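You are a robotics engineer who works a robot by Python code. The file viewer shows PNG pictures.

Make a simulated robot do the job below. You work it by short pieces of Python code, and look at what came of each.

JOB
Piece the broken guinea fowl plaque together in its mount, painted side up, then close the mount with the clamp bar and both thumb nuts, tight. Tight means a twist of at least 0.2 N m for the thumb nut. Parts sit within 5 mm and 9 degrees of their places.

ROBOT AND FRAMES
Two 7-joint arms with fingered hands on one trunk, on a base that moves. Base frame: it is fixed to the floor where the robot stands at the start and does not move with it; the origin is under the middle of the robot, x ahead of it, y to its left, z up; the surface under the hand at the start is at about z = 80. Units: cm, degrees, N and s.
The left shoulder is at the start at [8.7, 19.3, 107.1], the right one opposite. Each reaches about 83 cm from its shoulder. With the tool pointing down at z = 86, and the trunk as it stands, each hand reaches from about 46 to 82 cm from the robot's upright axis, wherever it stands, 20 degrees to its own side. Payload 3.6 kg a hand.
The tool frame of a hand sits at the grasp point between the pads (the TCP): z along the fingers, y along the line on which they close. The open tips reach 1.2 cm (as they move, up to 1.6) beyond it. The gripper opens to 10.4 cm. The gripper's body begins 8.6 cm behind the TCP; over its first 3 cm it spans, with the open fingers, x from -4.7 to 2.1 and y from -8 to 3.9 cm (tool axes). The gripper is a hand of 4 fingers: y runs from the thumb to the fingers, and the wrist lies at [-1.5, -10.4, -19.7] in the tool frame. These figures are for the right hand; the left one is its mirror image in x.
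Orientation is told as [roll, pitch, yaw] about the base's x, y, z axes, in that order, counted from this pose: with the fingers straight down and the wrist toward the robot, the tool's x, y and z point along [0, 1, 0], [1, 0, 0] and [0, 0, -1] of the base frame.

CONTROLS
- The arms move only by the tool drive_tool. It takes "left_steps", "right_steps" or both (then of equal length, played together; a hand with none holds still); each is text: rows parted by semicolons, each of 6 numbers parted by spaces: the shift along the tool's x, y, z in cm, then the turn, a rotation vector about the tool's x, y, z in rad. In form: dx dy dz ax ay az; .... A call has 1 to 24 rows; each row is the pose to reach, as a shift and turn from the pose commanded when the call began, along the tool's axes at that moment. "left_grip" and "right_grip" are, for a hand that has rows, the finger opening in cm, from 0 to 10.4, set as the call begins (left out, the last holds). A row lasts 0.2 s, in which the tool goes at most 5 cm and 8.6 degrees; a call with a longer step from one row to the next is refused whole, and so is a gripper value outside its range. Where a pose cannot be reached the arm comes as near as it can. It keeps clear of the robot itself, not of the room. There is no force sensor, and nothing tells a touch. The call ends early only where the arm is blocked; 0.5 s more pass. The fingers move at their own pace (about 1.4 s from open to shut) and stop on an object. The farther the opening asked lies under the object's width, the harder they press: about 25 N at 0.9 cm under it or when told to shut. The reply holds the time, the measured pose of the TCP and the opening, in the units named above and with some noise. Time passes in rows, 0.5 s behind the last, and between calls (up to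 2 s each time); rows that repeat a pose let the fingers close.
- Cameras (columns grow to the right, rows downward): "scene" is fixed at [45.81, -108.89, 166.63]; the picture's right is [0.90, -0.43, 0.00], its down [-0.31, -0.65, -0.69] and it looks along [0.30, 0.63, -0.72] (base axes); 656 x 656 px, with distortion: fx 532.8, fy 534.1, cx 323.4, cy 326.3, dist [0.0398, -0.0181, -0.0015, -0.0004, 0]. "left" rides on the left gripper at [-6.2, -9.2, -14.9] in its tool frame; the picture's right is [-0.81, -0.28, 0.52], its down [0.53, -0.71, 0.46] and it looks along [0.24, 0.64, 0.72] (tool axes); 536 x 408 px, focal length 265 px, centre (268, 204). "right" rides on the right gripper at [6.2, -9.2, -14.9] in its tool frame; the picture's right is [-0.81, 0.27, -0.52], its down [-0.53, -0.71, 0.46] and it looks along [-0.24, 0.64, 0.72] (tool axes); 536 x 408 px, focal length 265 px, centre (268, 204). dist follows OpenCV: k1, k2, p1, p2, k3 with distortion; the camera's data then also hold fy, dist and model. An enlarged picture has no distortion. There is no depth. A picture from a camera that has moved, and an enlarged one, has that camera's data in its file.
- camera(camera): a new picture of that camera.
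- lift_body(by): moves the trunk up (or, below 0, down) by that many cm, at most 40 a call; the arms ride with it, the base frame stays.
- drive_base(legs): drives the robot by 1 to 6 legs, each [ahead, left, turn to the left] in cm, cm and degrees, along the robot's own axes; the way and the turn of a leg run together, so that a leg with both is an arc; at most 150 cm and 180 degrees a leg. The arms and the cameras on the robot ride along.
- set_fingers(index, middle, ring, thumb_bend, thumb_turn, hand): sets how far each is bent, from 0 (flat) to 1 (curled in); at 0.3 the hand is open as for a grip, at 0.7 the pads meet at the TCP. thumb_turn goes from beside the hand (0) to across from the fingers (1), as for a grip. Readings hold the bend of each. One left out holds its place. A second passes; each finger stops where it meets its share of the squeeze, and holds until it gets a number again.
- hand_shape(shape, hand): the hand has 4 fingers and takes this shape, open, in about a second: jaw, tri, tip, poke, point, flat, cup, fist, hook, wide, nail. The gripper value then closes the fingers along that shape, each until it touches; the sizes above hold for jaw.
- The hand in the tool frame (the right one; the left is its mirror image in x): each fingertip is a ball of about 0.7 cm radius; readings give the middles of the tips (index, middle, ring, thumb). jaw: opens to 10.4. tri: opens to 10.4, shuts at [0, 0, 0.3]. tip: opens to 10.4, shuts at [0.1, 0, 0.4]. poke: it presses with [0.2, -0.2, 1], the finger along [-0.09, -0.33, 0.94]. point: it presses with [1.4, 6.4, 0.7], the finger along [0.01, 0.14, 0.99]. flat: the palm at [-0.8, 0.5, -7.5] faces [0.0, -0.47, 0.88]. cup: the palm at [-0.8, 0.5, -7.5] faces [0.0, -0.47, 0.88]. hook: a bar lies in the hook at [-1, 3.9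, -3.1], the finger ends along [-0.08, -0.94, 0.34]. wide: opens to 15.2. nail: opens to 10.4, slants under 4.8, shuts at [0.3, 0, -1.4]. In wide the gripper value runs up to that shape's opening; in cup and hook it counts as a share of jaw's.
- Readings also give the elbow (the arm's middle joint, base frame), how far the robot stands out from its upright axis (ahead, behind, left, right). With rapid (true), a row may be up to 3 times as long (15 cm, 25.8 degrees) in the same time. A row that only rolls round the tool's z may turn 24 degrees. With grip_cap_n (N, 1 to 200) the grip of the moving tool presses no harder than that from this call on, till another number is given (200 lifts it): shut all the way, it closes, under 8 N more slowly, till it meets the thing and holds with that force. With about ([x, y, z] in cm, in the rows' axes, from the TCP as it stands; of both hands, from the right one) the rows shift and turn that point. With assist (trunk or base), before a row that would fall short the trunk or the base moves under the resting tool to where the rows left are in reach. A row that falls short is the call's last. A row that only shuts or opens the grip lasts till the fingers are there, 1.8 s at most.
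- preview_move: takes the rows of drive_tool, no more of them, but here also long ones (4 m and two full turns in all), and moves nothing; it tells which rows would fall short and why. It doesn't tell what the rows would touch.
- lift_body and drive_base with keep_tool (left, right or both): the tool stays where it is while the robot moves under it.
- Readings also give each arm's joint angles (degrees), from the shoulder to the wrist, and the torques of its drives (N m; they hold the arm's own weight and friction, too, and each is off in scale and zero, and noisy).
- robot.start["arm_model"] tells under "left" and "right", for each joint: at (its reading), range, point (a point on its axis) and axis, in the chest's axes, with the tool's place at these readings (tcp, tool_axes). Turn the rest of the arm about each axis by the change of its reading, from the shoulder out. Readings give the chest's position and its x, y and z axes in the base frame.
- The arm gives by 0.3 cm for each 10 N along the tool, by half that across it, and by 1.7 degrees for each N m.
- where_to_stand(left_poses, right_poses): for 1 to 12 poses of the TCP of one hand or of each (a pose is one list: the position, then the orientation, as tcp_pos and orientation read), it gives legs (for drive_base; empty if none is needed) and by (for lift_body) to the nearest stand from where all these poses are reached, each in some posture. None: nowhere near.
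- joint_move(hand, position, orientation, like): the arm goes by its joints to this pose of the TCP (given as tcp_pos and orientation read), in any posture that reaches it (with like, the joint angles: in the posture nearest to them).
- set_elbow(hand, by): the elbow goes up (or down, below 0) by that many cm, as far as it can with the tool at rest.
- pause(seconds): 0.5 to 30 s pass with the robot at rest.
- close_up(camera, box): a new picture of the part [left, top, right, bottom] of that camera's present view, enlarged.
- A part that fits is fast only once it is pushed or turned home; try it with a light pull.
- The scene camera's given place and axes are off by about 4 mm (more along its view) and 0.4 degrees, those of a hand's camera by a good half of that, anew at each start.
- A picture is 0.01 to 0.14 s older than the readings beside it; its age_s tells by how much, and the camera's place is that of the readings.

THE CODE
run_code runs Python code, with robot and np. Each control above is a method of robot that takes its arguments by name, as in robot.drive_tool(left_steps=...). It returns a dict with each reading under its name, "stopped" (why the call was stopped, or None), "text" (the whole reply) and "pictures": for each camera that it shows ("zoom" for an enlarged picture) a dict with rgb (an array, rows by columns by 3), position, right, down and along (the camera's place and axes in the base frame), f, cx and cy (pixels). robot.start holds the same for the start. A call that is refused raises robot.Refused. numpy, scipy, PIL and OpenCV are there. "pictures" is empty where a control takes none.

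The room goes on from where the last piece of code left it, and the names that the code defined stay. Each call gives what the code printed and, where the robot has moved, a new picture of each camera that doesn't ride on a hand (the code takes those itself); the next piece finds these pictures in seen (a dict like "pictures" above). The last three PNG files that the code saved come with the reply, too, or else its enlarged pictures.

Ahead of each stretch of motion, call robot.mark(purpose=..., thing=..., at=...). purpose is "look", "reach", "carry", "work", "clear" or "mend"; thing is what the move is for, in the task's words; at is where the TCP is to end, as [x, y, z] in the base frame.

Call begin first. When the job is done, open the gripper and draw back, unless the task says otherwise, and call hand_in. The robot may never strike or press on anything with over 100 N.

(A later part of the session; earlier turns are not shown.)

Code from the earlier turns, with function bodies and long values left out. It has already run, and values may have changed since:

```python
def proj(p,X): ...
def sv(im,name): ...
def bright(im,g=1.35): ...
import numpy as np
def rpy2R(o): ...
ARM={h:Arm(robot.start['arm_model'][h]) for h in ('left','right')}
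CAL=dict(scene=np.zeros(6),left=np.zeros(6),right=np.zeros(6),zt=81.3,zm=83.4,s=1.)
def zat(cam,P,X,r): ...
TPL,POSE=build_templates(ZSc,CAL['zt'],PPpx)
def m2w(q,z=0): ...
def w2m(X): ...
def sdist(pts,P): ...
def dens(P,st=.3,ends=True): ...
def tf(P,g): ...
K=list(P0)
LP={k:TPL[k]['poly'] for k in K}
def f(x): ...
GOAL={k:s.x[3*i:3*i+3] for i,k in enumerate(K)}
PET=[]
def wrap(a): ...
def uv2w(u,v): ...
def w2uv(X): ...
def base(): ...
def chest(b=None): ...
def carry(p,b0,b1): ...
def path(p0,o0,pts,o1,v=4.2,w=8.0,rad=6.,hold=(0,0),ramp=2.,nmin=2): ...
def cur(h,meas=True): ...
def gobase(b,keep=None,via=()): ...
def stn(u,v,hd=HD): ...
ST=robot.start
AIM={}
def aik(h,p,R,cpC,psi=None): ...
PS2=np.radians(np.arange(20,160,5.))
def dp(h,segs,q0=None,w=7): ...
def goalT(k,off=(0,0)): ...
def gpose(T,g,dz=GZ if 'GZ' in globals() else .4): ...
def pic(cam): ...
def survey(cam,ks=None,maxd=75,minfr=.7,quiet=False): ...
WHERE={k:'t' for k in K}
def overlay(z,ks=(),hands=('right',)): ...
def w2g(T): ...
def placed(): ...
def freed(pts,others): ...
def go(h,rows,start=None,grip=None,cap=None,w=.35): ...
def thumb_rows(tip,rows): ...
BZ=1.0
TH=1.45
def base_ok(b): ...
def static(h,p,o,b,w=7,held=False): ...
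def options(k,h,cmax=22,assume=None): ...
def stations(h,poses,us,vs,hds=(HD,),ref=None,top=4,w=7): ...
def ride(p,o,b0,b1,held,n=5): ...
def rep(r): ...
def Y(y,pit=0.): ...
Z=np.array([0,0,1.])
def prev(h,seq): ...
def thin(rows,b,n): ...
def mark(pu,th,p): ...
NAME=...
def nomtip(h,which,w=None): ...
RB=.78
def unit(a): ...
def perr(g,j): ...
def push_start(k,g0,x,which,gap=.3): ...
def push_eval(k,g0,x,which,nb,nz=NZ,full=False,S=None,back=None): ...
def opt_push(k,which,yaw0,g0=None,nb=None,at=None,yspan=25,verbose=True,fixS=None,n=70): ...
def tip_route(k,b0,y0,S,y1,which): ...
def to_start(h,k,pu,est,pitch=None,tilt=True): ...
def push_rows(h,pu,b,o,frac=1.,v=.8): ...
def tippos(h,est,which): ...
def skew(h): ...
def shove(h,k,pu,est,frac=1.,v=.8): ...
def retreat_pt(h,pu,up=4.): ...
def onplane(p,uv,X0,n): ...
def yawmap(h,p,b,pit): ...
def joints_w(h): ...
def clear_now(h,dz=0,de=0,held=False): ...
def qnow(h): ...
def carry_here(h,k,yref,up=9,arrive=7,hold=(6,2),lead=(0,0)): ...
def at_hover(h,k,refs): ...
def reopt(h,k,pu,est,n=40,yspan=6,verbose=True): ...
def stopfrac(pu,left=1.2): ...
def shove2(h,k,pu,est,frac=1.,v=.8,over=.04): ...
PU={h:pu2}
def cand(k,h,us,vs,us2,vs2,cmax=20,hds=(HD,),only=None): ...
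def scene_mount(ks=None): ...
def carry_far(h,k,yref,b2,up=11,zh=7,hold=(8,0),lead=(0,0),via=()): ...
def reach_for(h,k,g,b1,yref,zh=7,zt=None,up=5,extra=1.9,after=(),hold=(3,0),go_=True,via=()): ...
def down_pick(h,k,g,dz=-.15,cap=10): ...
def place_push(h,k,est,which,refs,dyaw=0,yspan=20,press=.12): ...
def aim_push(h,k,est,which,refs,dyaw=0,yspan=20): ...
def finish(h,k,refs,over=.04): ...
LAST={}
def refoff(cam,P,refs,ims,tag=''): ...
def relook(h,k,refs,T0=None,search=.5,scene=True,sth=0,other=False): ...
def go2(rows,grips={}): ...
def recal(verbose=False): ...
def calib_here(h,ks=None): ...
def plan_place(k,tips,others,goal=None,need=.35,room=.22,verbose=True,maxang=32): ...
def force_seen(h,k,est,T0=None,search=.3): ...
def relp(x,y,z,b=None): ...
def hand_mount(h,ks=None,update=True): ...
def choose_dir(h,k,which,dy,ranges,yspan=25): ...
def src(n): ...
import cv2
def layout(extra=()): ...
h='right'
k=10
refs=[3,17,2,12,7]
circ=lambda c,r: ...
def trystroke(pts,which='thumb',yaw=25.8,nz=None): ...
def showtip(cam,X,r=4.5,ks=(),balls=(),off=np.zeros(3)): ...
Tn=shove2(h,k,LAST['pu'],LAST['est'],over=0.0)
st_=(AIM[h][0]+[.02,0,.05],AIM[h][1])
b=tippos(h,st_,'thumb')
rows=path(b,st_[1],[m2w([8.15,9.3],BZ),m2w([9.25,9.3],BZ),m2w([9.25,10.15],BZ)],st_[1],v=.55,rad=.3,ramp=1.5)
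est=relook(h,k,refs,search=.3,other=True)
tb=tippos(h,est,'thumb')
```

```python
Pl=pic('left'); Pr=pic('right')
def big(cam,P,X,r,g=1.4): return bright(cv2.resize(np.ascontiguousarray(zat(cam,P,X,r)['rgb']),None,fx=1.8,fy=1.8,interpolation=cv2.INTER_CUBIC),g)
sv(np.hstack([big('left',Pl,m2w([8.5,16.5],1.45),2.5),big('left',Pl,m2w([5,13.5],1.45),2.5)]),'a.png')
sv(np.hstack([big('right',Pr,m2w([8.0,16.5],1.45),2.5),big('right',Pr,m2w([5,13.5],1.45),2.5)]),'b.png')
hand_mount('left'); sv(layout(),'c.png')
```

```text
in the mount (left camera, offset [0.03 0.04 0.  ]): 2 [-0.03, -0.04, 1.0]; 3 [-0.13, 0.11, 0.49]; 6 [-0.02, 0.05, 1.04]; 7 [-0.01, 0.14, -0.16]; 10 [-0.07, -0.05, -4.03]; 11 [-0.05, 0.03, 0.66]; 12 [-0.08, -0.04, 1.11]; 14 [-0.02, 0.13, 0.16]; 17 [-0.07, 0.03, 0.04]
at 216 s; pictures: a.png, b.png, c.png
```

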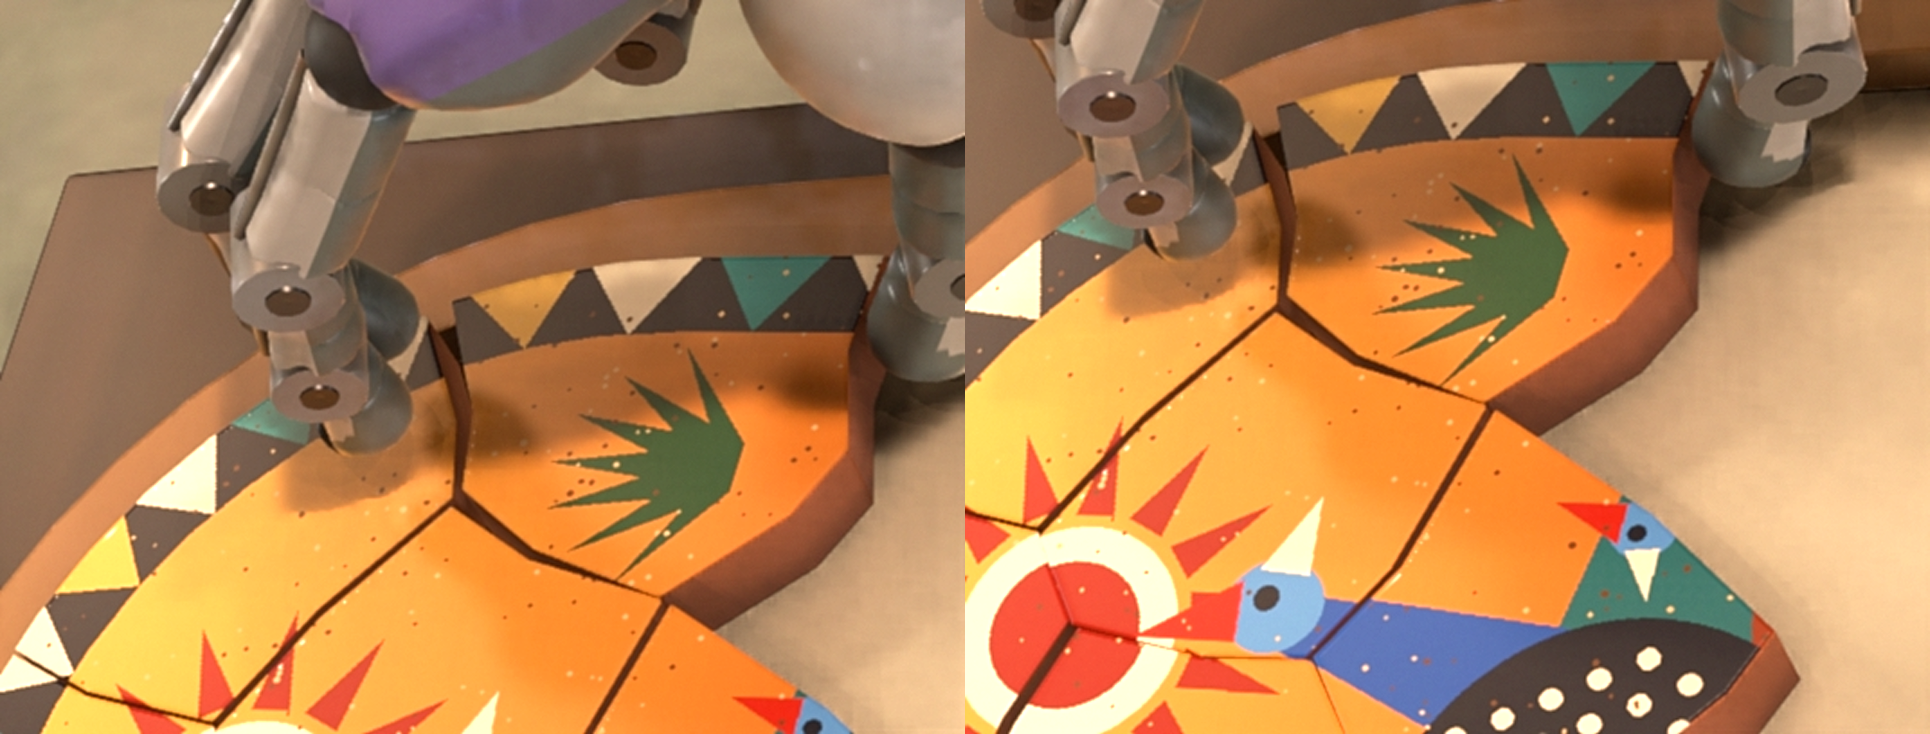

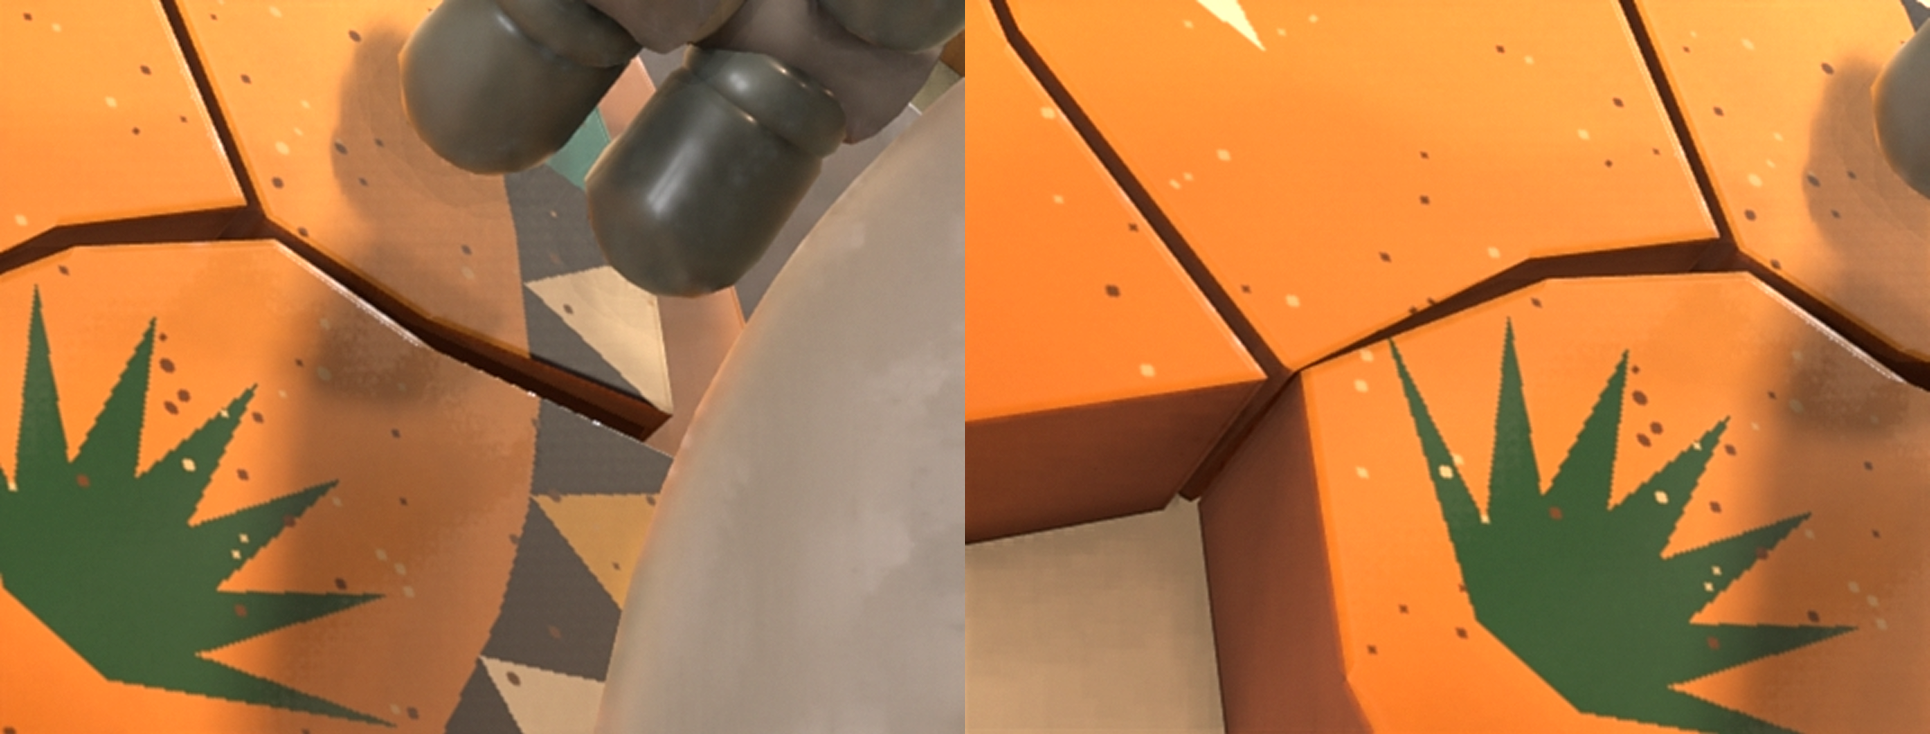

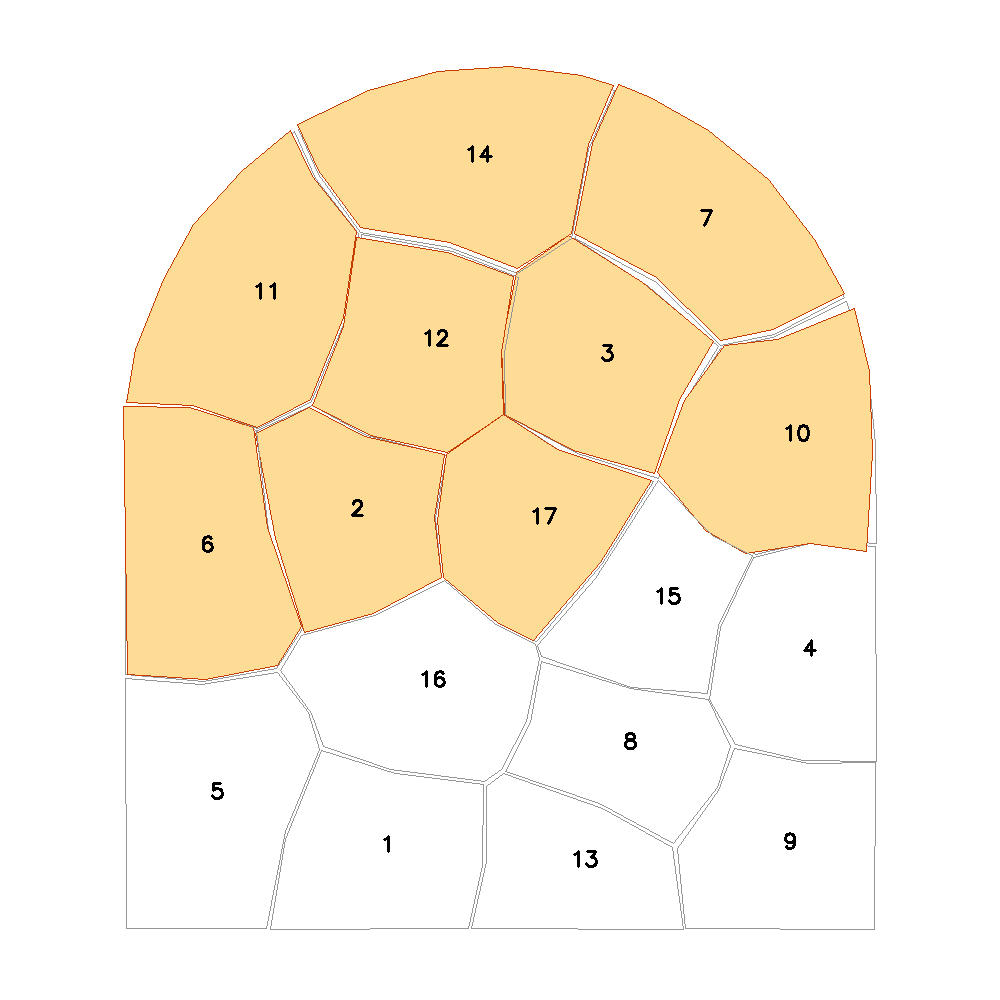

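```python
from scipy.spatial import ConvexHull
AC={j:tf(LP[j],w2g(POSE[j])) for j in placed()}
hull=lambda P:P[ConvexHull(P).vertices]
def gp(A,B): return min(sdist(dens(A,.1),B).min(),sdist(dens(B,.1),A).min())
print(sdist(np.array([GOAL[3][:2]]),AC[3]),sdist(np.array([GOAL[3][:2]]),hull(AC[3])))
for i in AC:
    for j in AC:
        if i<j and gp(AC[i],AC[j])<.5: print(i,j,'gap %.2f  hulls %.2f'%(gp(AC[i],AC[j]),gp(hull(AC[i]),hull(AC[j]))))
for j in AC: print(j,'rim gap %.2f'%freed(AC[j],[]).min(), end='; ')
print(AC[10].round(2), freed(AC[10],[]).round(2))
```

```text
[-2.41236134] [-2.41236134]
2 6 gap 0.03  hulls -0.13
2 11 gap 0.13  hulls 0.13
2 12 gap 0.06  hulls -0.17
2 17 gap 0.05  hulls -0.16
3 7 gap 0.13  hulls -0.02
3 10 gap 0.06  hulls -0.05
3 12 gap -0.02  hulls -0.19
3 14 gap 0.00  hulls 0.00
3 17 gap 0.03  hulls -0.10
6 11 gap 0.04  hulls -0.18
7 10 gap 0.18  hulls 0.06
7 14 gap 0.10  hulls -0.13
10 17 gap 0.29  hulls 0.29
11 12 gap 0.03  hulls -0.21
11 14 gap 0.15  hulls 0.04
12 14 gap 0.25  hulls 0.06
12 17 gap -0.01  hulls -0.01
2 rim gap 3.81; 3 rim gap 4.07; 6 rim gap 0.10; 7 rim gap 0.13; 10 rim gap 0.11; 11 rim gap 0.15; 12 rim gap 3.65; 14 rim gap 0.14; 17 rim gap 6.44; [[ 7.69 16.43]
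 [ 6.23 16.24]
 [ 5.12 14.71]
 [ 4.36 12.73]
 [ 5.7  11.11]
 [ 6.8  10.47]
 [ 8.61 10.76]
 [10.17 10.52]
 [10.34 13.27]
 [10.25 15.52]
 [ 9.82 17.29]] [2.41 3.83 5.37 6.26 4.92 3.82 2.01 0.45 0.28 0.18 0.11]
at 216 s; pictures: none, as the robot has not moved
```

```python
st_=(AIM[h][0]+[.02,0,.05],AIM[h][1]); b=tippos(h,st_,'thumb'); print(w2m(b),b[2])
rows=path(b,st_[1],[m2w(w2m(b)+[.4,-.02],BZ)],st_[1],v=.25,ramp=1.); print(len(rows))
go(h,thumb_rows(nomtip(h,'thumb'),rows),start=st_,w=0)
est=relook(h,k,refs,search=.3,other=True); LAST['est']=est
tb=tippos(h,est,'thumb'); sv(bright(showtip('left',POSE[10][1],4.5,[],[tb]),1.3),'b.png')
```

```text
[ 9.25 10.15] 83.18522936290309
3
t=216.6 right [ 70.58 -21.96  84.53] [ -0.3 -15.3  25.9] err [-0.2   0.07  0.03] [-0.2  0.2 -0.1] open 6.27 q [ 112   15 -116  110   20  -76  109] elb [ 66. -54. 113.]
   ref 3 [-0.14 -0.13 -0.06] -0.0 1.0 0.97
   ref 17 [-0.14 -0.13 -0.04] 0.0 1.2 1.0
   ref 2 [-0.13 -0.13 -0.05] 0.0 1.6 0.96
   ref 12 [-0.14 -0.14 -0.05] -0.0 0.6 0.99
   ref 7 [-0.13 -0.13 -0.07] 0.2 2.0 0.67
   hand  [-0.16  0.12 -3.57] dz 0.07 4.2 0.65 
   left ref 3 [ 0.07  0.01 -0.06] 0.1 1.6 0.98
   left ref 17 [ 0.04  0.03 -0.02] 0.1 1.1 1.0
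   left ref 2 [ 0.06  0.02 -0.06] 0.1 2.0 0.98
   left ref 12 [ 0.04  0.03 -0.01] 0.1 0.6 0.99
   left ref 7 [ 0.05  0.03 -0.02] 0.1 2.8 0.6
   other [-0.09 -0.04 -3.58] 4.2 0.69
  shard 10 off goal [-0.08 -0.02 -3.57] hand true-aim [-0.34 -0.05 -0.01]
at 217 s; pictures: scene, a.png, b.png
```

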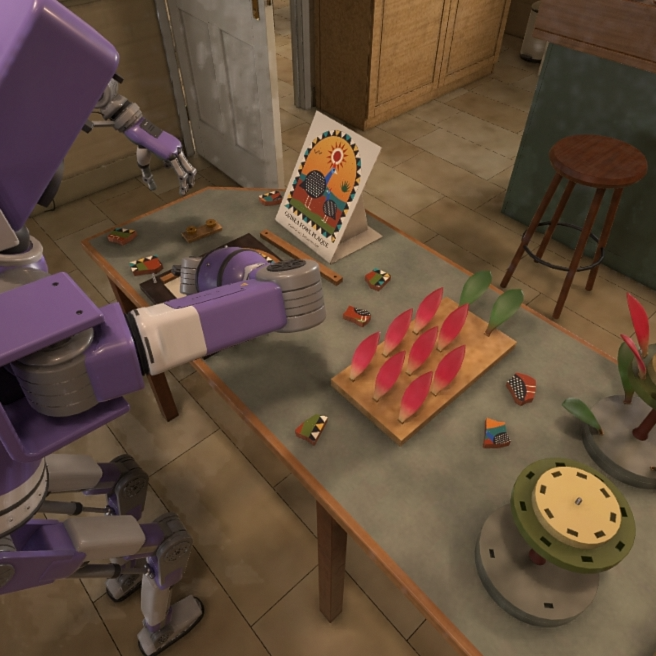

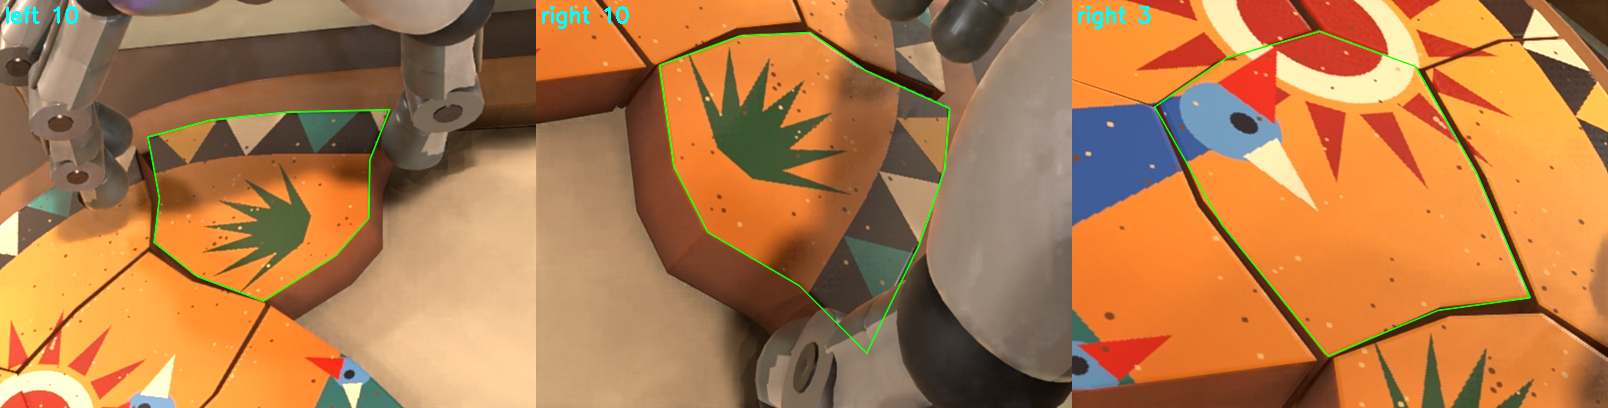

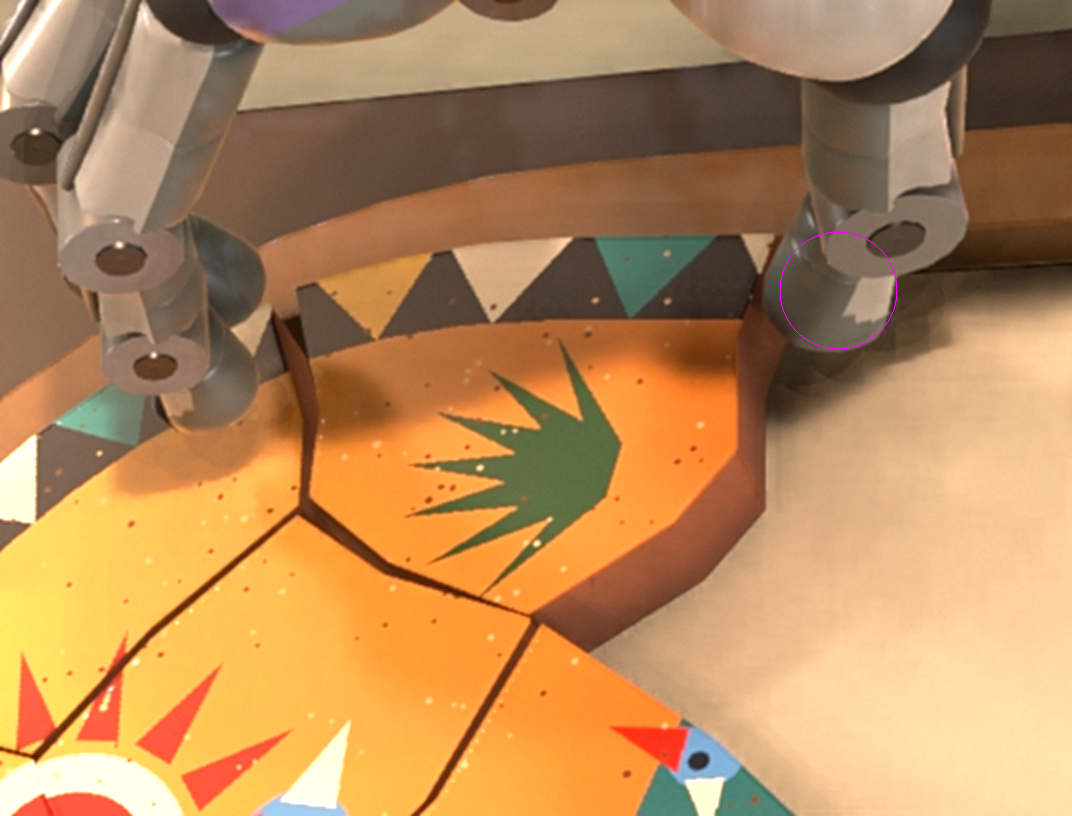

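```python
st_=(AIM[h][0]+[.02,0,.05],AIM[h][1]); b=tippos(h,st_,'thumb'); print(w2m(b),b[2])
rows=path(b,st_[1],[m2w(w2m(b)+[0,.3],BZ)],st_[1],v=.25,ramp=1.); print(len(rows))
go(h,thumb_rows(nomtip(h,'thumb'),rows),start=st_,w=0)
est=relook(h,k,refs,search=.3,other=True); LAST['est']=est
tb=tippos(h,est,'thumb'); sv(bright(showtip('left',POSE[10][1],4.5,[],[tb]),1.3),'b.png')
```

```text
[ 9.65 10.13] 83.18522936290309
3
t=217.6 right [ 70.76 -21.97  84.39] [ -0.3 -15.1  25.8] err [-0.31 -0.01 -0.11] [-0.2  0.4 -0.2] open 6.7 q [ 112   15 -116  109   20  -76  109] elb [ 66. -55. 113.]
   ref 3 [-0.01 -0.03  0.01] -0.0 1.0 0.97
   ref 17 [-0.03 -0.02  0.01] -0.0 1.2 0.99
   ref 2 [-0.02 -0.   -0.  ] 0.0 1.6 0.96
   ref 12 [-0.02 -0.03  0.01] -0.1 0.5 0.99
   ref 7 [ 0.02 -0.05  0.  ] 0.2 1.8 0.66
   hand  [-0.09  0.18 -2.16] dz -0.06 4.2 0.64 
   left ref 3 [ 0.07  0.02 -0.06] 0.1 1.7 0.98
   left ref 17 [ 0.04  0.03 -0.02] 0.1 1.1 1.0
   left ref 2 [ 0.06  0.03 -0.07] 0.1 1.8 0.98
   left ref 12 [ 0.03  0.04 -0.01] 0.1 0.6 0.99
   left ref 7 [ 0.06  0.02 -0.04] 0.2 2.6 0.59
   other [-0.06  0.1  -2.16] 4.2 0.69
  shard 10 off goal [-0.06  0.11 -2.17] hand true-aim [-0.33 -0.04 -0.1 ]
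at 218 s; pictures: scene, a.png, b.png
```

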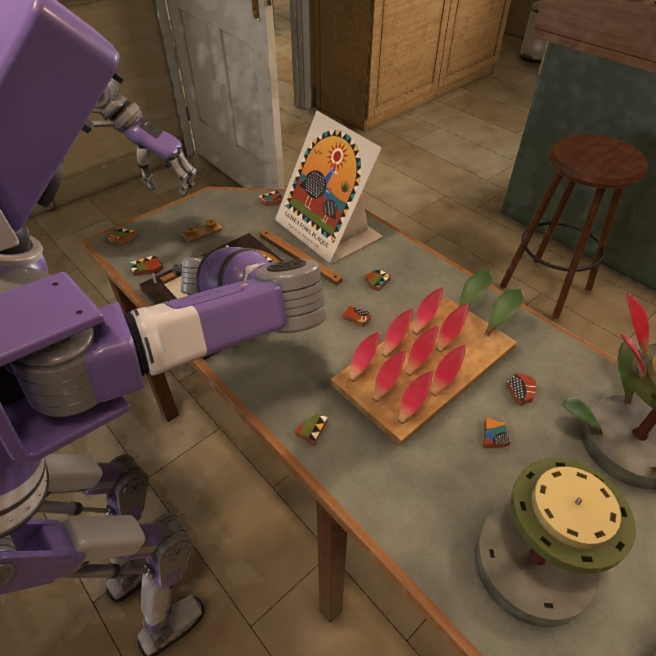

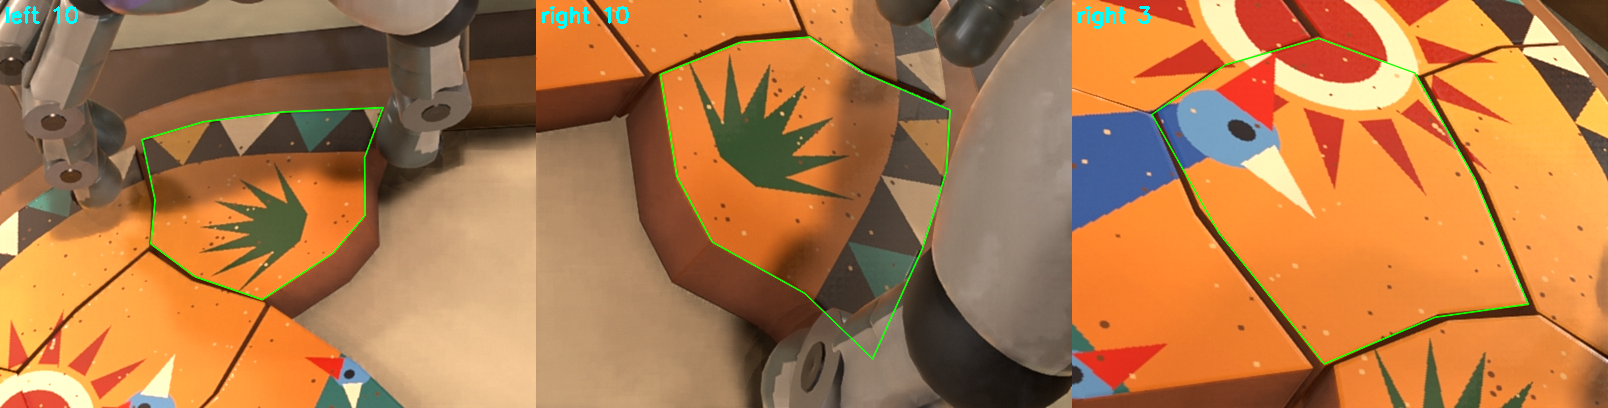

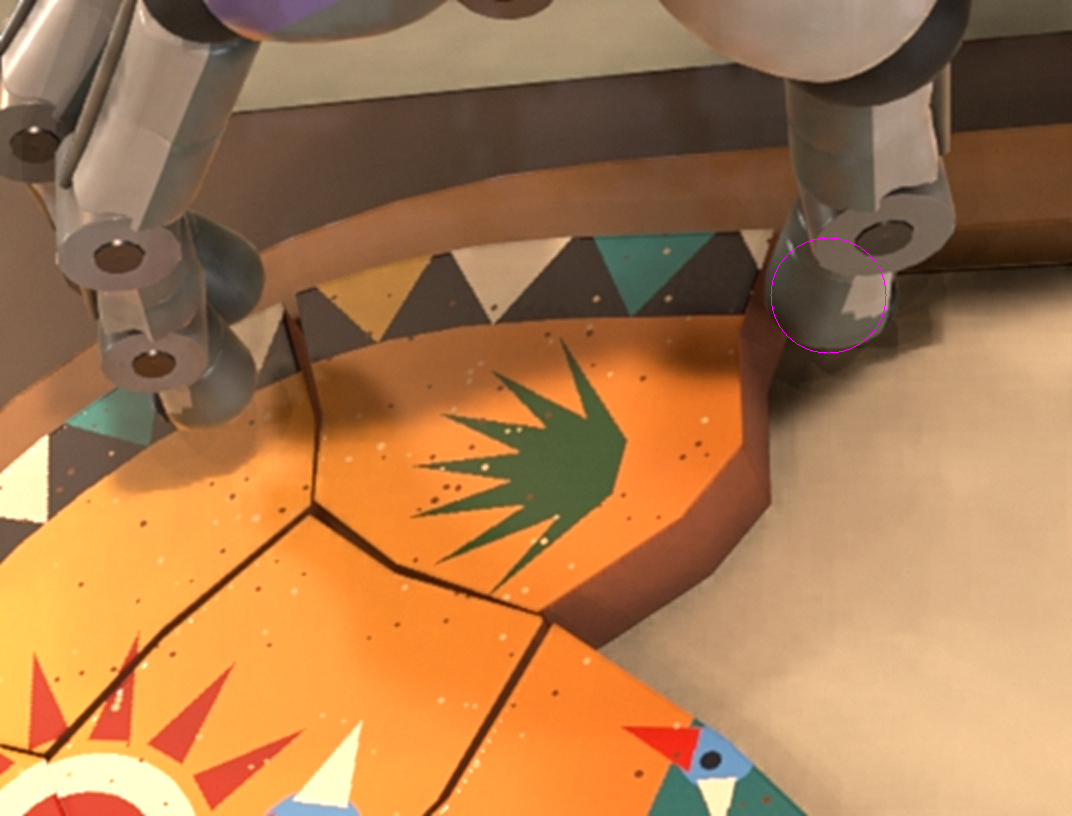

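```python
PU[h]=dict(PU[h],S=np.array([9.9,9.3]),E=np.array([9.65,10.15]))
OP=cand(15,'right',[14,18,22,26,30,34],[-110,-100,-90,-80,-70,-62,-56],[14,18,22,26,30,34],[-56,-50,-44,-38,-32,-26],cmax=26)
```

```text
a= 145 c=18 w=5.2 | pick yaw(rel) -146 hand clear 2.9 | place yaw  143 push dir -20 dist 3.1 gap 0.83 side 0.40 normal  3
a=-115 c=17 w=3.8 | pick yaw(rel)  -46 hand clear 2.0 | place yaw -117 push dir  15 dist 3.4 gap 1.96 side 0.68 normal 20
a= -30 c=15 w=5.1 | pick yaw(rel)   39 hand clear -1.2 | place yaw  -32 push dir -20 dist 3.1 gap 0.83 side 0.40 normal  3
a=  65 c=16 w=3.8 | pick yaw(rel)  134 hand clear -5.6 | place yaw   63 push dir  15 dist 3.8 gap 2.29 side 0.68 normal 20
145 fingers pick [(8, 22, -56, 16.1), (7, 18, -62, 16.1), (2, 26, -56, 16.1)] 
      place [(28, 14, -44, 16.1), (28, 18, -44, 16.1), (28, 14, -38, 16.1), (28, 18, -38, 16.1)]
-115 fingers pick [(28, 14, -56, 16.1), (28, 18, -56, 16.1), (28, 22, -56, 16.1)] 
      place [(19, 22, -32, 16.1), (17, 30, -38, 16.1), (16, 22, -38, 16.1), (16, 26, -38, 16.1)]
at 218 s; pictures: none, as the robot has not moved
```

```python
k=15; o_=OP[145]; g=o_['g']
print(stations(h,[(o_['pp'],[0,0,o_['yp']]),(o_['pp']+[0,0,8],[0,0,o_['yp']])],[16,20,24,28,32],[-72,-68,-64,-60,-56,-52],(-20,-5,16.1,30),ref=base(),top=8,w=g['wmax']+1.9))
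for b in (stn(22,-56),stn(20,-64),stn(27,-57,5)):
    print(base_ok(b)); yawmap(h,o_['pp'],b,0)
print(PET[:3] if len(PET) else PET)
```

```text
[(10, 20, -52, 30), (9, 24, -52, 16.1), (9, 28, -52, -5), (7, 20, -56, 30), (7, 16, -56, 30), (7, 20, -56, 16.1), (7, 16, -60, 30), (7, 24, -52, 30)]
True
False
False
[(array([ 79.68767677, -51.31058286,  82.        ]), array([ 86.39375738, -49.39720911,  91.02030367])), (array([ 81.470342  , -57.68018976,  82.        ]), array([ 88.26659777, -55.74108729,  90.96207566])), (array([ 83.30435544, -64.23326796,  82.        ]), array([ 89.8595934 , -62.36293252,  91.35670377]))]
at 218 s; pictures: none, as the robot has not moved
```

```python
for a,b in ((145,stn(22,-54)),(145,stn(18,-56)),(-115,stn(18,-56))):
    o_=OP[a]; cc=chest(b); 
    r=aik(h,o_['pp'],rpy2R([0,0,o_['yp']]),cc,PS2[::3]); q,mg,E,Wc=r
    print(a,w2uv(b[:2]))
    for bi in range(q.shape[0]):
        i=mg[bi].argmax(); 
        if mg[bi,i]>0: print('   branch',bi,'psi',np.degrees(PS2[::3][i]).round(),'mg',mg[bi,i].round(),q[bi,i].round(),E[i].round())
print(ARM[h].rng)
for a in (145,-115):
    o_=OP[a]
    for dy in ((0,) if a==145 else (0,-35)):
        print(a,dy); opt_push(k,'fingers',o_['yq']+dy,g0=GOAL[k]+np.r_[o_['pl']['off'],0],yspan=25,n=25)
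```

```text
145 [ 22. -54.]
   branch 0 psi 125.0 mg 19.0 [ 113.   35. -125.   44.   99.  -94.  153.] [ 78. -70. 114.]
   branch 1 psi 125.0 mg 21.0 [ 113.   35. -125.   44.  -81.   94.  -27.] [ 78. -70. 114.]
Traceback (most recent call last):
  File "code135", line 3, in <module>
    r=aik(h,o_['pp'],rpy2R([0,0,o_['yp']]),cc,PS2[::3]); q,mg,E,Wc=r
                                                         ^^^^^^^^^
TypeError: cannot unpack non-iterable NoneType object
at 218 s; pictures: none, as the robot has not moved
```

```python
print(ST['trunk travel left (down, up)'], ARM[h].rng.tolist())
for a in (145,-115):
    o_=OP[a]
    for dy in ((0,) if a==145 else (0,-35)):
        print(a,dy); opt_push(k,'fingers',o_['yq']+dy,g0=GOAL[k]+np.r_[o_['pl']['off'],0],yspan=25,n=25)
for a,b,yr in ((145,stn(24,-53),230),(145,stn(21,-53,30),230),(-115,stn(18,-56),-30)):
    print(a,w2uv(b[:2]))
    try: reach_for(h,k,OP[a]['g'],b,yr,zh=15,zt=100,up=8,go_=False)
    except Exception as e: print(e)
```

```text
[-40.7, 12.9] [[-66.0, 170.0], [-23.0, 147.0], [-147.0, 147.0], [2.0, 144.0], [-164.0, 164.0], [-115.0, 115.0], [-172.0, 172.0]]
145 0
  push fingers: start [2.58 2.28] end [3.73 5.41] yaw 142.8 cost 0.12 -> [[0.0, 0.02, 0.15], [-0.02, 0.07, 1.14], [0.03, -0.03, -0.9]] squeeze 0.00 {}
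-115 0
  push fingers: start [5.69 1.52] end [4.26 5.02] yaw -100.1 cost 0.22 -> [[0.09, -0.07, 0.68], [0.22, -0.04, 2.77], [-0.03, -0.09, -1.89]] squeeze 0.00 {}
-115 -35
  push fingers: start [6.48 2.46] end [5.52 5.99] yaw -156.3 cost 0.14 -> [[-0.02, -0.04, -0.04], [0.0, -0.03, 0.63], [-0.09, -0.06, 0.73]] squeeze 0.00 {}
145 [ 24. -53.]
  infeasible
  preview: right hand would fall short: row 9, 10, 11 (row 9: joint 6, 7 at its end (1 is at the shoulder); short by 4.0 cm and 14.0 degrees; another posture of the arm reaches the last pose; with assist the robot looks for a place from which the rows are in reach)
right fingertips at the last pose, as now bent (base frame): [[81.4, -73.6, 81.0], [80.1, -72.5, 81.0], [81.8, -67.9, 87.0], [85.9, -66.9, 81.1]]
reach not clear
145 [ 21. -53.]
  infeasible
  preview: right hand would fall short: row 9, 10, 11 (row 9: joint 6, 7 at its end (1 is at the shoulder); short by 3.4 cm and 9.0 degrees; another posture of the arm reaches the last pose; with assist the robot looks for a place from which the rows are in reach)
right fingertips at the last pose, as now bent (base frame): [[74.9, -86.5, 81.1], [73.9, -85.1, 81.1], [76.6, -81.0, 87.1], [80.8, -81.0, 81.1]]
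reach not clear
-115 [ 18. -56.]
  cost 13 margin 20 clear 2.1 stand psi [100, 95, 95, 95, 95, 95, 95, 95, 95, 95, 95, 95, 95, 95, 95, 95, 95, 95, 95, 95, 95, 95, 95, 95, 95, 95, 95] end q [92, 63, -84, 90, 39, -67, 88]
  preview: ok
at 218 s; pictures: scene
```

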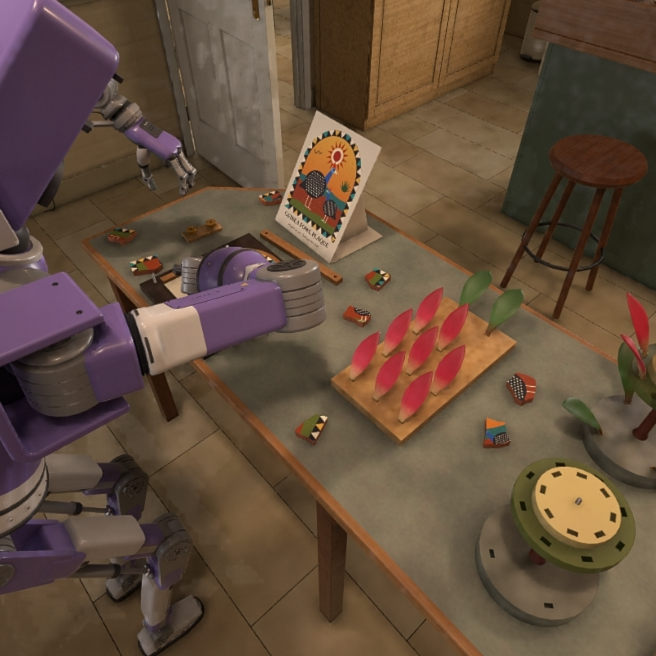

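```python
o_=OP[-115]; g=o_['g']; pp=o_['pp']; pq=o_['pq']; print(o_['yp'],o_['yq'],w2uv(pq[:2]))
b1=stn(22,-56); pg=gpose(goalT(k),g)[0]
for b2 in (stn(22,-32),stn(26,-38),stn(30,-38),stn(30,-44),stn(26,-44),stn(22,-38),stn(26,-32),stn(22,-44),stn(30,-50)):
    oq=Y(o_['yq']+360); hm=carry(pq+Z*7,b2,b1); om=oq+[0,0,b1[2]-b2[2]]
    C_=path(pp,Y(o_['yp']),[pp+Z*15,np.r_[uv2w(60,-72),100],hm],om,hold=(10,0),rad=8)
    r=dp(h,[(C_,b1,True)]+ride(hm,om,b1,b2,True)+[(path(pq+Z*7,oq,[pq],oq),b2,True),(path(pq,oq,[pg+Z],Y(205,17)),b2,False)],None); print(w2uv(b2[:2]).round(),len(C_),end=' '); 
    if r: print('cost %.0f margin %.0f'%(r['cost'],r['margin']),r['clear'],r['psi'].min(),r['psi'].max(),r['q'][len(C_)+6].round())
    else: print(None)
```

```text
-29.933010683659518 -100.54741316644565 [ 53.96710659 -36.89477907]
[ 22. -32.] 41 cost 40 margin 21 (np.float64(1.721133334207138), 'stand') 90.0 115.0 [ 127.    6. -119.  110.  111.  -91. -147.]
[ 26. -38.] 41 cost 39 margin 19 (np.float64(1.7213180884446886), 'stand') 90.0 110.0 [ 119.   -2. -111.  107.  111.  -96. -137.]
[ 30. -38.] 41 cost 39 margin 19 (np.float64(1.7210465293340627), 'stand') 90.0 105.00000000000001 [ 116.   -3. -109.  113.  110.  -96. -129.]
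[ 30. -44.] 41 cost 50 margin 11 (np.float64(1.721049793927238), 'stand') 85.0 105.00000000000001 [ 111.  -12. -105.  100.  110. -101. -130.]
[ 26. -44.] 41 cost 50 margin 11 (np.float64(1.7210169204048227), 'stand') 90.0 110.0 [ 115.  -11. -107.   94.  111. -101. -138.]
[ 22. -38.] 41 cost 41 margin 19 (np.float64(1.721235801565197), 'stand') 90.0 115.0 [ 122.   -2. -114.  100.  112.  -96. -146.]
[ 26. -32.] 41 cost 39 margin 24 (np.float64(1.7209672077605203), 'stand') 90.0 115.0 [ 127.    5. -119.  117.  112.  -87. -140.]
[ 22. -44.] 41 cost 51 margin 11 (np.float64(1.7210969816692558), 'stand') 90.0 110.0 [ 118.  -12. -110.   87.  112. -101. -146.]
[ 30. -50.] 41 cost 204 margin 1 (np.float64(1.7209783455237067), 'stand') 75.0 100.0 [ 104.  -22. -100.   85.  104. -110. -132.]
at 218 s; pictures: none, as the robot has not moved
```

```python
for b in (stn(28,-36),stn(30,-38),stn(32,-38),stn(30,-40),stn(26,-38)):
    oq=Y(o_['yq']+360)
    C_=path(pp,Y(o_['yp']),[pp+Z*15,np.r_[uv2w(60,-62),100],pq+Z*7,pq],oq,hold=(10,2),rad=8)
    r=dp(h,[(C_,b,True),(path(pq,oq,[pg+Z],Y(205,17)),b,False)],None); print(w2uv(b[:2]).round(),len(C_),round(static(h,pp,Y(o_['yp']),b)),end=' '); 
    if r: print('cost %.0f margin %.0f'%(r['cost'],r['margin']),r['clear'],r['psi'].min(),r['psi'].max(),r['q'][0].round(),r['q'][len(C_)-1].round())
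    else: print(None)
O16=options(16,'right',cmax=24,assume=placed()+[15])
for o2 in O16:
    print(wrap(o2['g']['a']-90),[(round(static(h,o2['pp'],Y(o2['yp']),b)),round(static(h,o2['pq'],Y(o2['yq']),b))) for b in (stn(28,-36),stn(30,-38),stn(32,-38),stn(30,-40),stn(26,-38))])
```

```text
[ 28. -36.] 42 28 cost 42 margin 15 (np.float64(1.734898392924229), 'stand') 70.0 105.00000000000001 [ 28.  67.   0.  80.  42. -58.  44.] [ 116.   -1. -116.  111.  106.  -92. -134.]
[ 30. -38.] 42 28 cost 44 margin 16 (np.float64(1.734898392924229), 'stand') 70.0 100.0 [ 15.  69.   8.  88.  41. -58.  51.] [ 112.   -4. -113.  110.  106.  -94. -130.]
[ 32. -38.] 42 28 cost 49 margin 13 (np.float64(1.734898392924229), 'stand') 70.0 95.0 [  6.  68.  17.  92.  41. -58.  51.] [ 109.   -4. -111.  112.  104.  -96. -125.]
[ 30. -40.] 42 28 cost 45 margin 16 (np.float64(1.734898392924229), 'stand') 70.0 100.0 [ 14.  69.   8.  92.  39. -60.  55.] [ 108.   -6. -110.  106.  104.  -98. -130.]
[ 26. -38.] 42 28 cost 40 margin 18 (np.float64(1.734898392924229), 'stand') 70.0 105.00000000000001 [ 35.  67.  -8.  80.  40. -59.  48.] [ 116.   -3. -115.  104.  107.  -94. -138.]
a= 105 c=18 w=6.7 | pick yaw(rel) -125 hand clear 1.4 | place yaw  103 push dir -15 dist 2.3 gap 1.27 side 0.45 normal  8
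a= 155 c=17 w=5.3 | pick yaw(rel)  -75 hand clear 1.3 | place yaw  153 push dir -18 dist 3.1 gap 1.85 side 0.40 normal 10
a=-170 c=18 w=5.0 | pick yaw(rel)  -40 hand clear 2.4 | place yaw -172 push dir  10 dist 3.1 gap 2.07 side 0.75 normal 17
a=-110 c=12 w=6.7 | pick yaw(rel)   20 hand clear 0.9 | place yaw -112 push dir  -2 dist 2.6 gap 1.77 side 0.69 normal  5
a= -60 c=21 w=6.1 | pick yaw(rel)   70 hand clear -7.5 | place yaw  -62 push dir -15 dist 3.8 gap 2.57 side 0.45 normal  8
a= -30 c=13 w=5.2 | pick yaw(rel)  100 hand clear -8.6 | place yaw  -32 push dir -15 dist 3.2 gap 2.05 side 0.45 normal  8
a=  10 c=18 w=5.0 | pick yaw(rel)  140 hand clear -4.9 | place yaw    8 push dir   0 dist 3.4 gap 2.52 side 0.73 normal  7
a=  30 c=17 w=5.6 | pick yaw(rel)  160 hand clear -3.5 | place yaw   28 push dir  10 dist 3.1 gap 2.07 side 0.75 normal 17
105 [(-99, 15), (-99, 15), (-99, 12), (-99, 17), (-99, 21)]
155 [(19, 28), (22, 28), (22, 28), (22, 28), (12, 28)]
-170 [(28, 28), (25, 25), (18, 25), (20, 22), (25, 26)]
-110 [(-99, 10), (-99, 6), (8, 5), (9, 3), (-99, 8)]
-60 [(-99, 0), (-99, -1), (-99, -3), (-99, -4), (-99, 0)]
-30 [(-99, -1), (-99, -3), (-99, -7), (-99, -1), (-99, 0)]
10 [(-99, 6), (-99, 5), (-99, 3), (-99, 5), (-99, 11)]
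30 [(-99, 2), (-99, 3), (-99, 2), (-99, 7), (-99, 6)]
at 218 s; pictures: none, as the robot has not moved
```

```python
b1=stn(28,-36); b0=base(); p0,o0=AIM[h]; pp,yp=gpose(POSE[k],g)
wp=np.r_[uv2w(48,-72),100]; ow=Y(-5)
A1=path(p0,o0,[retreat_pt(h,PU[h],9),wp],ow,hold=(3,0),rad=8)
wp2=carry(wp,b0,b1); A2=path(wp2,ow,[np.r_[pp[:2]+[-1,2],100],pp+Z*7],Y(yp),rad=8,hold=(0,4))
r=dp(h,[(A1,b0,False)]+ride(wp,ow,b0,b1,False)+[(A2,b1,False),(path(pp+Z*7,Y(yp),[pp],Y(yp)),b1,False)],qnow(h),w=6.3); rep(r)
ok=prev(h,thin(A1,b0,8)+thin(A2,b1,8)+[(pp,Y(yp),b1)]); print(len(A1),len(A2),g['wmax'],base_ok(b1))
if ok and r and r['clear'][0]>1:
    mark('reach',NAME[k],pp); go(h,A1,grip=g['wmax']+1.9); PU[h]=None; gobase(b1)
    A2=path(*AIM[h],[np.r_[pp[:2]+[-1,2],100],pp+Z*7],Y(yp),rad=8,hold=(0,4)); rep(dp(h,[(A2,None,False)],qnow(h),w=6)); go(h,A2)
    print(clear_now(h),clear_now(h,-7,-4)); survey(h,[j for j in K if WHERE[j]=='t'],minfr=.55,maxd=45); scene_mount(); sv(overlay(pic(h),[k,16],(h,)),'b.png')
```

```text
infeasible
  preview: right hand would fall short: row 5, 6, 7, 8, 9, 10, 11 (row 5: joint 4 at its end (1 is at the shoulder); short by 2.0 cm and 2.0 degrees; another posture of the arm reaches the last pose; with assist the robot looks for a place from which the rows are in reach)
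right fingertips at the last pose, as now bent (base frame): [[88.2, -88.9, 81.0], [87.4, -90.3, 81.0], [82.5, -89.5, 87.0], [80.8, -85.7, 81.1]]
12 13 4.15651200894416 True
at 218 s; pictures: scene
```

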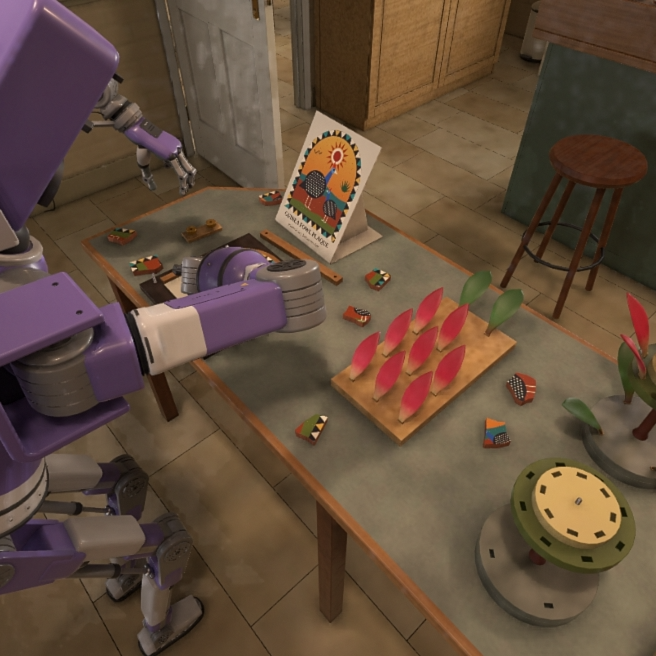

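```python
wp=np.r_[uv2w(60,-80),99]; ow=Y(-10)
A1=path(p0,o0,[retreat_pt(h,PU[h],11),np.r_[uv2w(60,-56),99],wp],ow,hold=(3,0),rad=8)
wp2=carry(wp,b0,b1); A2=path(wp2,ow,[np.r_[pp[:2]+[0,2],99],pp+Z*7],Y(yp),rad=8,hold=(0,4))
r=dp(h,[(A1,b0,False)]+ride(wp,ow,b0,b1,False)+[(A2,b1,False),(path(pp+Z*7,Y(yp),[pp],Y(yp)),b1,False)],qnow(h),w=6.3); rep(r)
ok=prev(h,thin(A1,b0,8)+thin(A2,b1,8)+[(pp,Y(yp),b1)]); print(len(A1),len(A2),g['wmax'],base_ok(b1))
if ok and r and r['clear'][0]>1:
    mark('reach',NAME[k],pp); go(h,A1,grip=g['wmax']+1.9); PU[h]=None; gobase(b1)
    A2=path(*AIM[h],[np.r_[pp[:2]+[0,2],99],pp+Z*7],Y(yp),rad=8,hold=(0,4)); rep(dp(h,[(A2,None,False)],qnow(h),w=6)); go(h,A2)
    print(clear_now(h),clear_now(h,-7,-4)); survey(h,[j for j in K if WHERE[j]=='t'],minfr=.55,maxd=45); scene_mount(); sv(overlay(pic(h),[k,16],(h,)),'b.png')
```

```text
cost 26 margin 12 clear 1.8 stand psi [100, 90, 85, 80, 80, 80, 80, 80, 80, 75, 75, 75, 75, 75, 80, 80, 80] end q [29, 69, -5, 79, 44, -54, 47]
  preview: ok
14 11 4.15651200894416 True
t=221.0 right [ 79.32 -60.32  99.21] [  0.    0.3 -10.3] err [-0.51 -0.1   0.21] [ 0.   0.3 -0.3] open 6.1 q [ 138   78 -109  124   58  -78   76] elb [ 53. -84. 119.]
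t=223.1 base [ 36.53 -26.81  16.1 ] uv [ 27.7 -35.9] aim [ 36.9 -26.8  16.1]
  cost 18 margin 20 clear 2.1 stand psi [90, 85, 85, 85, 95, 100, 105, 105, 105, 100, 95] end q [20, 85, -3, 85, 56, -53, 54]
t=225.7 right [ 98.23 -73.56  88.31] [  0.2   0.3 -30.2] err [ 0.43 -0.09 -0.15] [ 0.2  0.3 -0.3] open 6.1 q [ 120   89 -109   84   60  -49   58] elb [ 61. -72. 116.]
({'petal': 7.6, 'board': 8.4, 'stand': 1.6, 'card': 49.2}, {'petal': 14.4, 'board': 21.8, 'stand': 13.0, 'card': 55.6}) ({'petal': 3.5, 'board': 6.1, 'stand': 3.0, 'card': 47.9}, {'petal': 9.1, 'board': 15.6, 'stand': 11.3, 'card': 53.9})
right 15(-0.13,0.05,dz-0.16,-0.0|0.82) 16(-0.26,0.00,dz-0.29,0.1|0.83)
  in the mount (scene): 3 [-0.15, 0.12, 0.43]; 7 [-0.04, 0.14, -0.25]; 11 [-0.07, 0.04, 0.63]; 12 [-0.1, -0.03, 1.13]; 14 [-0.04, 0.13, 0.07]
at 226 s; pictures: scene, b.png
```

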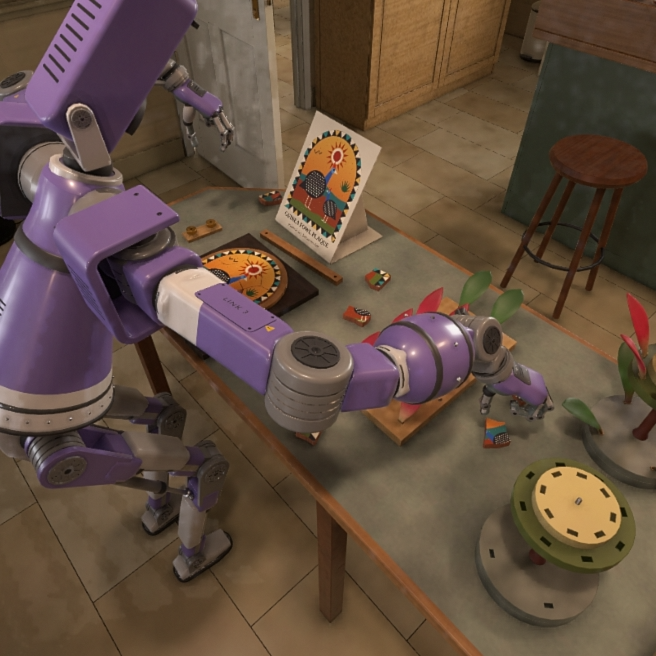

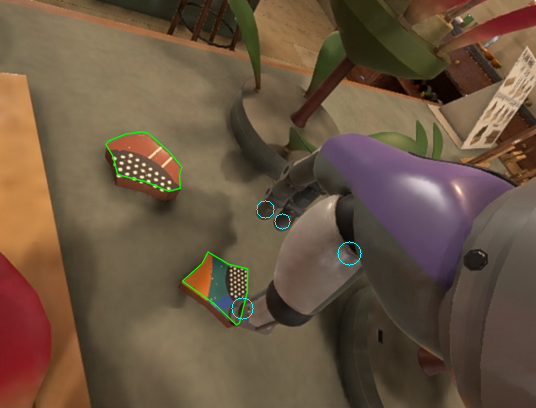

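```python
recal(); down_pick(h,k,g,dz=-.2,cap=12)
```

```text
t=226.8 right [ 97.93 -73.4   83.48] [  0.2   0.3 -30.2] err [0.14 0.06 0.02] [ 0.2  0.3 -0.2] open 6.1 q [ 113   86 -112   81   57  -41   65] elb [ 62. -72. 116.]
  shard seen off by [-0.02  0.02  0.06] 0.0 3.2 0.64
t=227.9 right [ 97.8  -73.63  81.31] [ -0.3  -0.2 -29.7] err [ 0.12 -0.15  0.04] [-0.2 -0.   0.1] open 6.1 q [ 110   84 -113   80   54  -37   69] elb [ 63. -71. 116.]
  open: pos [-0.09 -0.3  -0.3 ] tilt [-0.3  0.2] yaw 24.8 wanted [-0.   -0.15] 3.0 0.65
t=229.4 right [ 97.77 -73.64  81.32] [ -0.3  -0.2 -29.7] err [ 0.09 -0.16  0.05] [-0.2 -0.   0.1] open 3.45 q [ 110   84 -113   80   54  -37   69] elb [ 63. -71. 116.]
[[0.88, 2.01, 0.35], [-0.8, 2.32, 0.39], [-2.5, -0.68, -5.53], [0.03, -3.02, 0.34]]
  held: pos [-0.1  -0.63 -0.27] tilt [-0.3  0.2] yaw 24.2 3.1 0.56 width 3.84
at 229 s; pictures: scene, a.png
```

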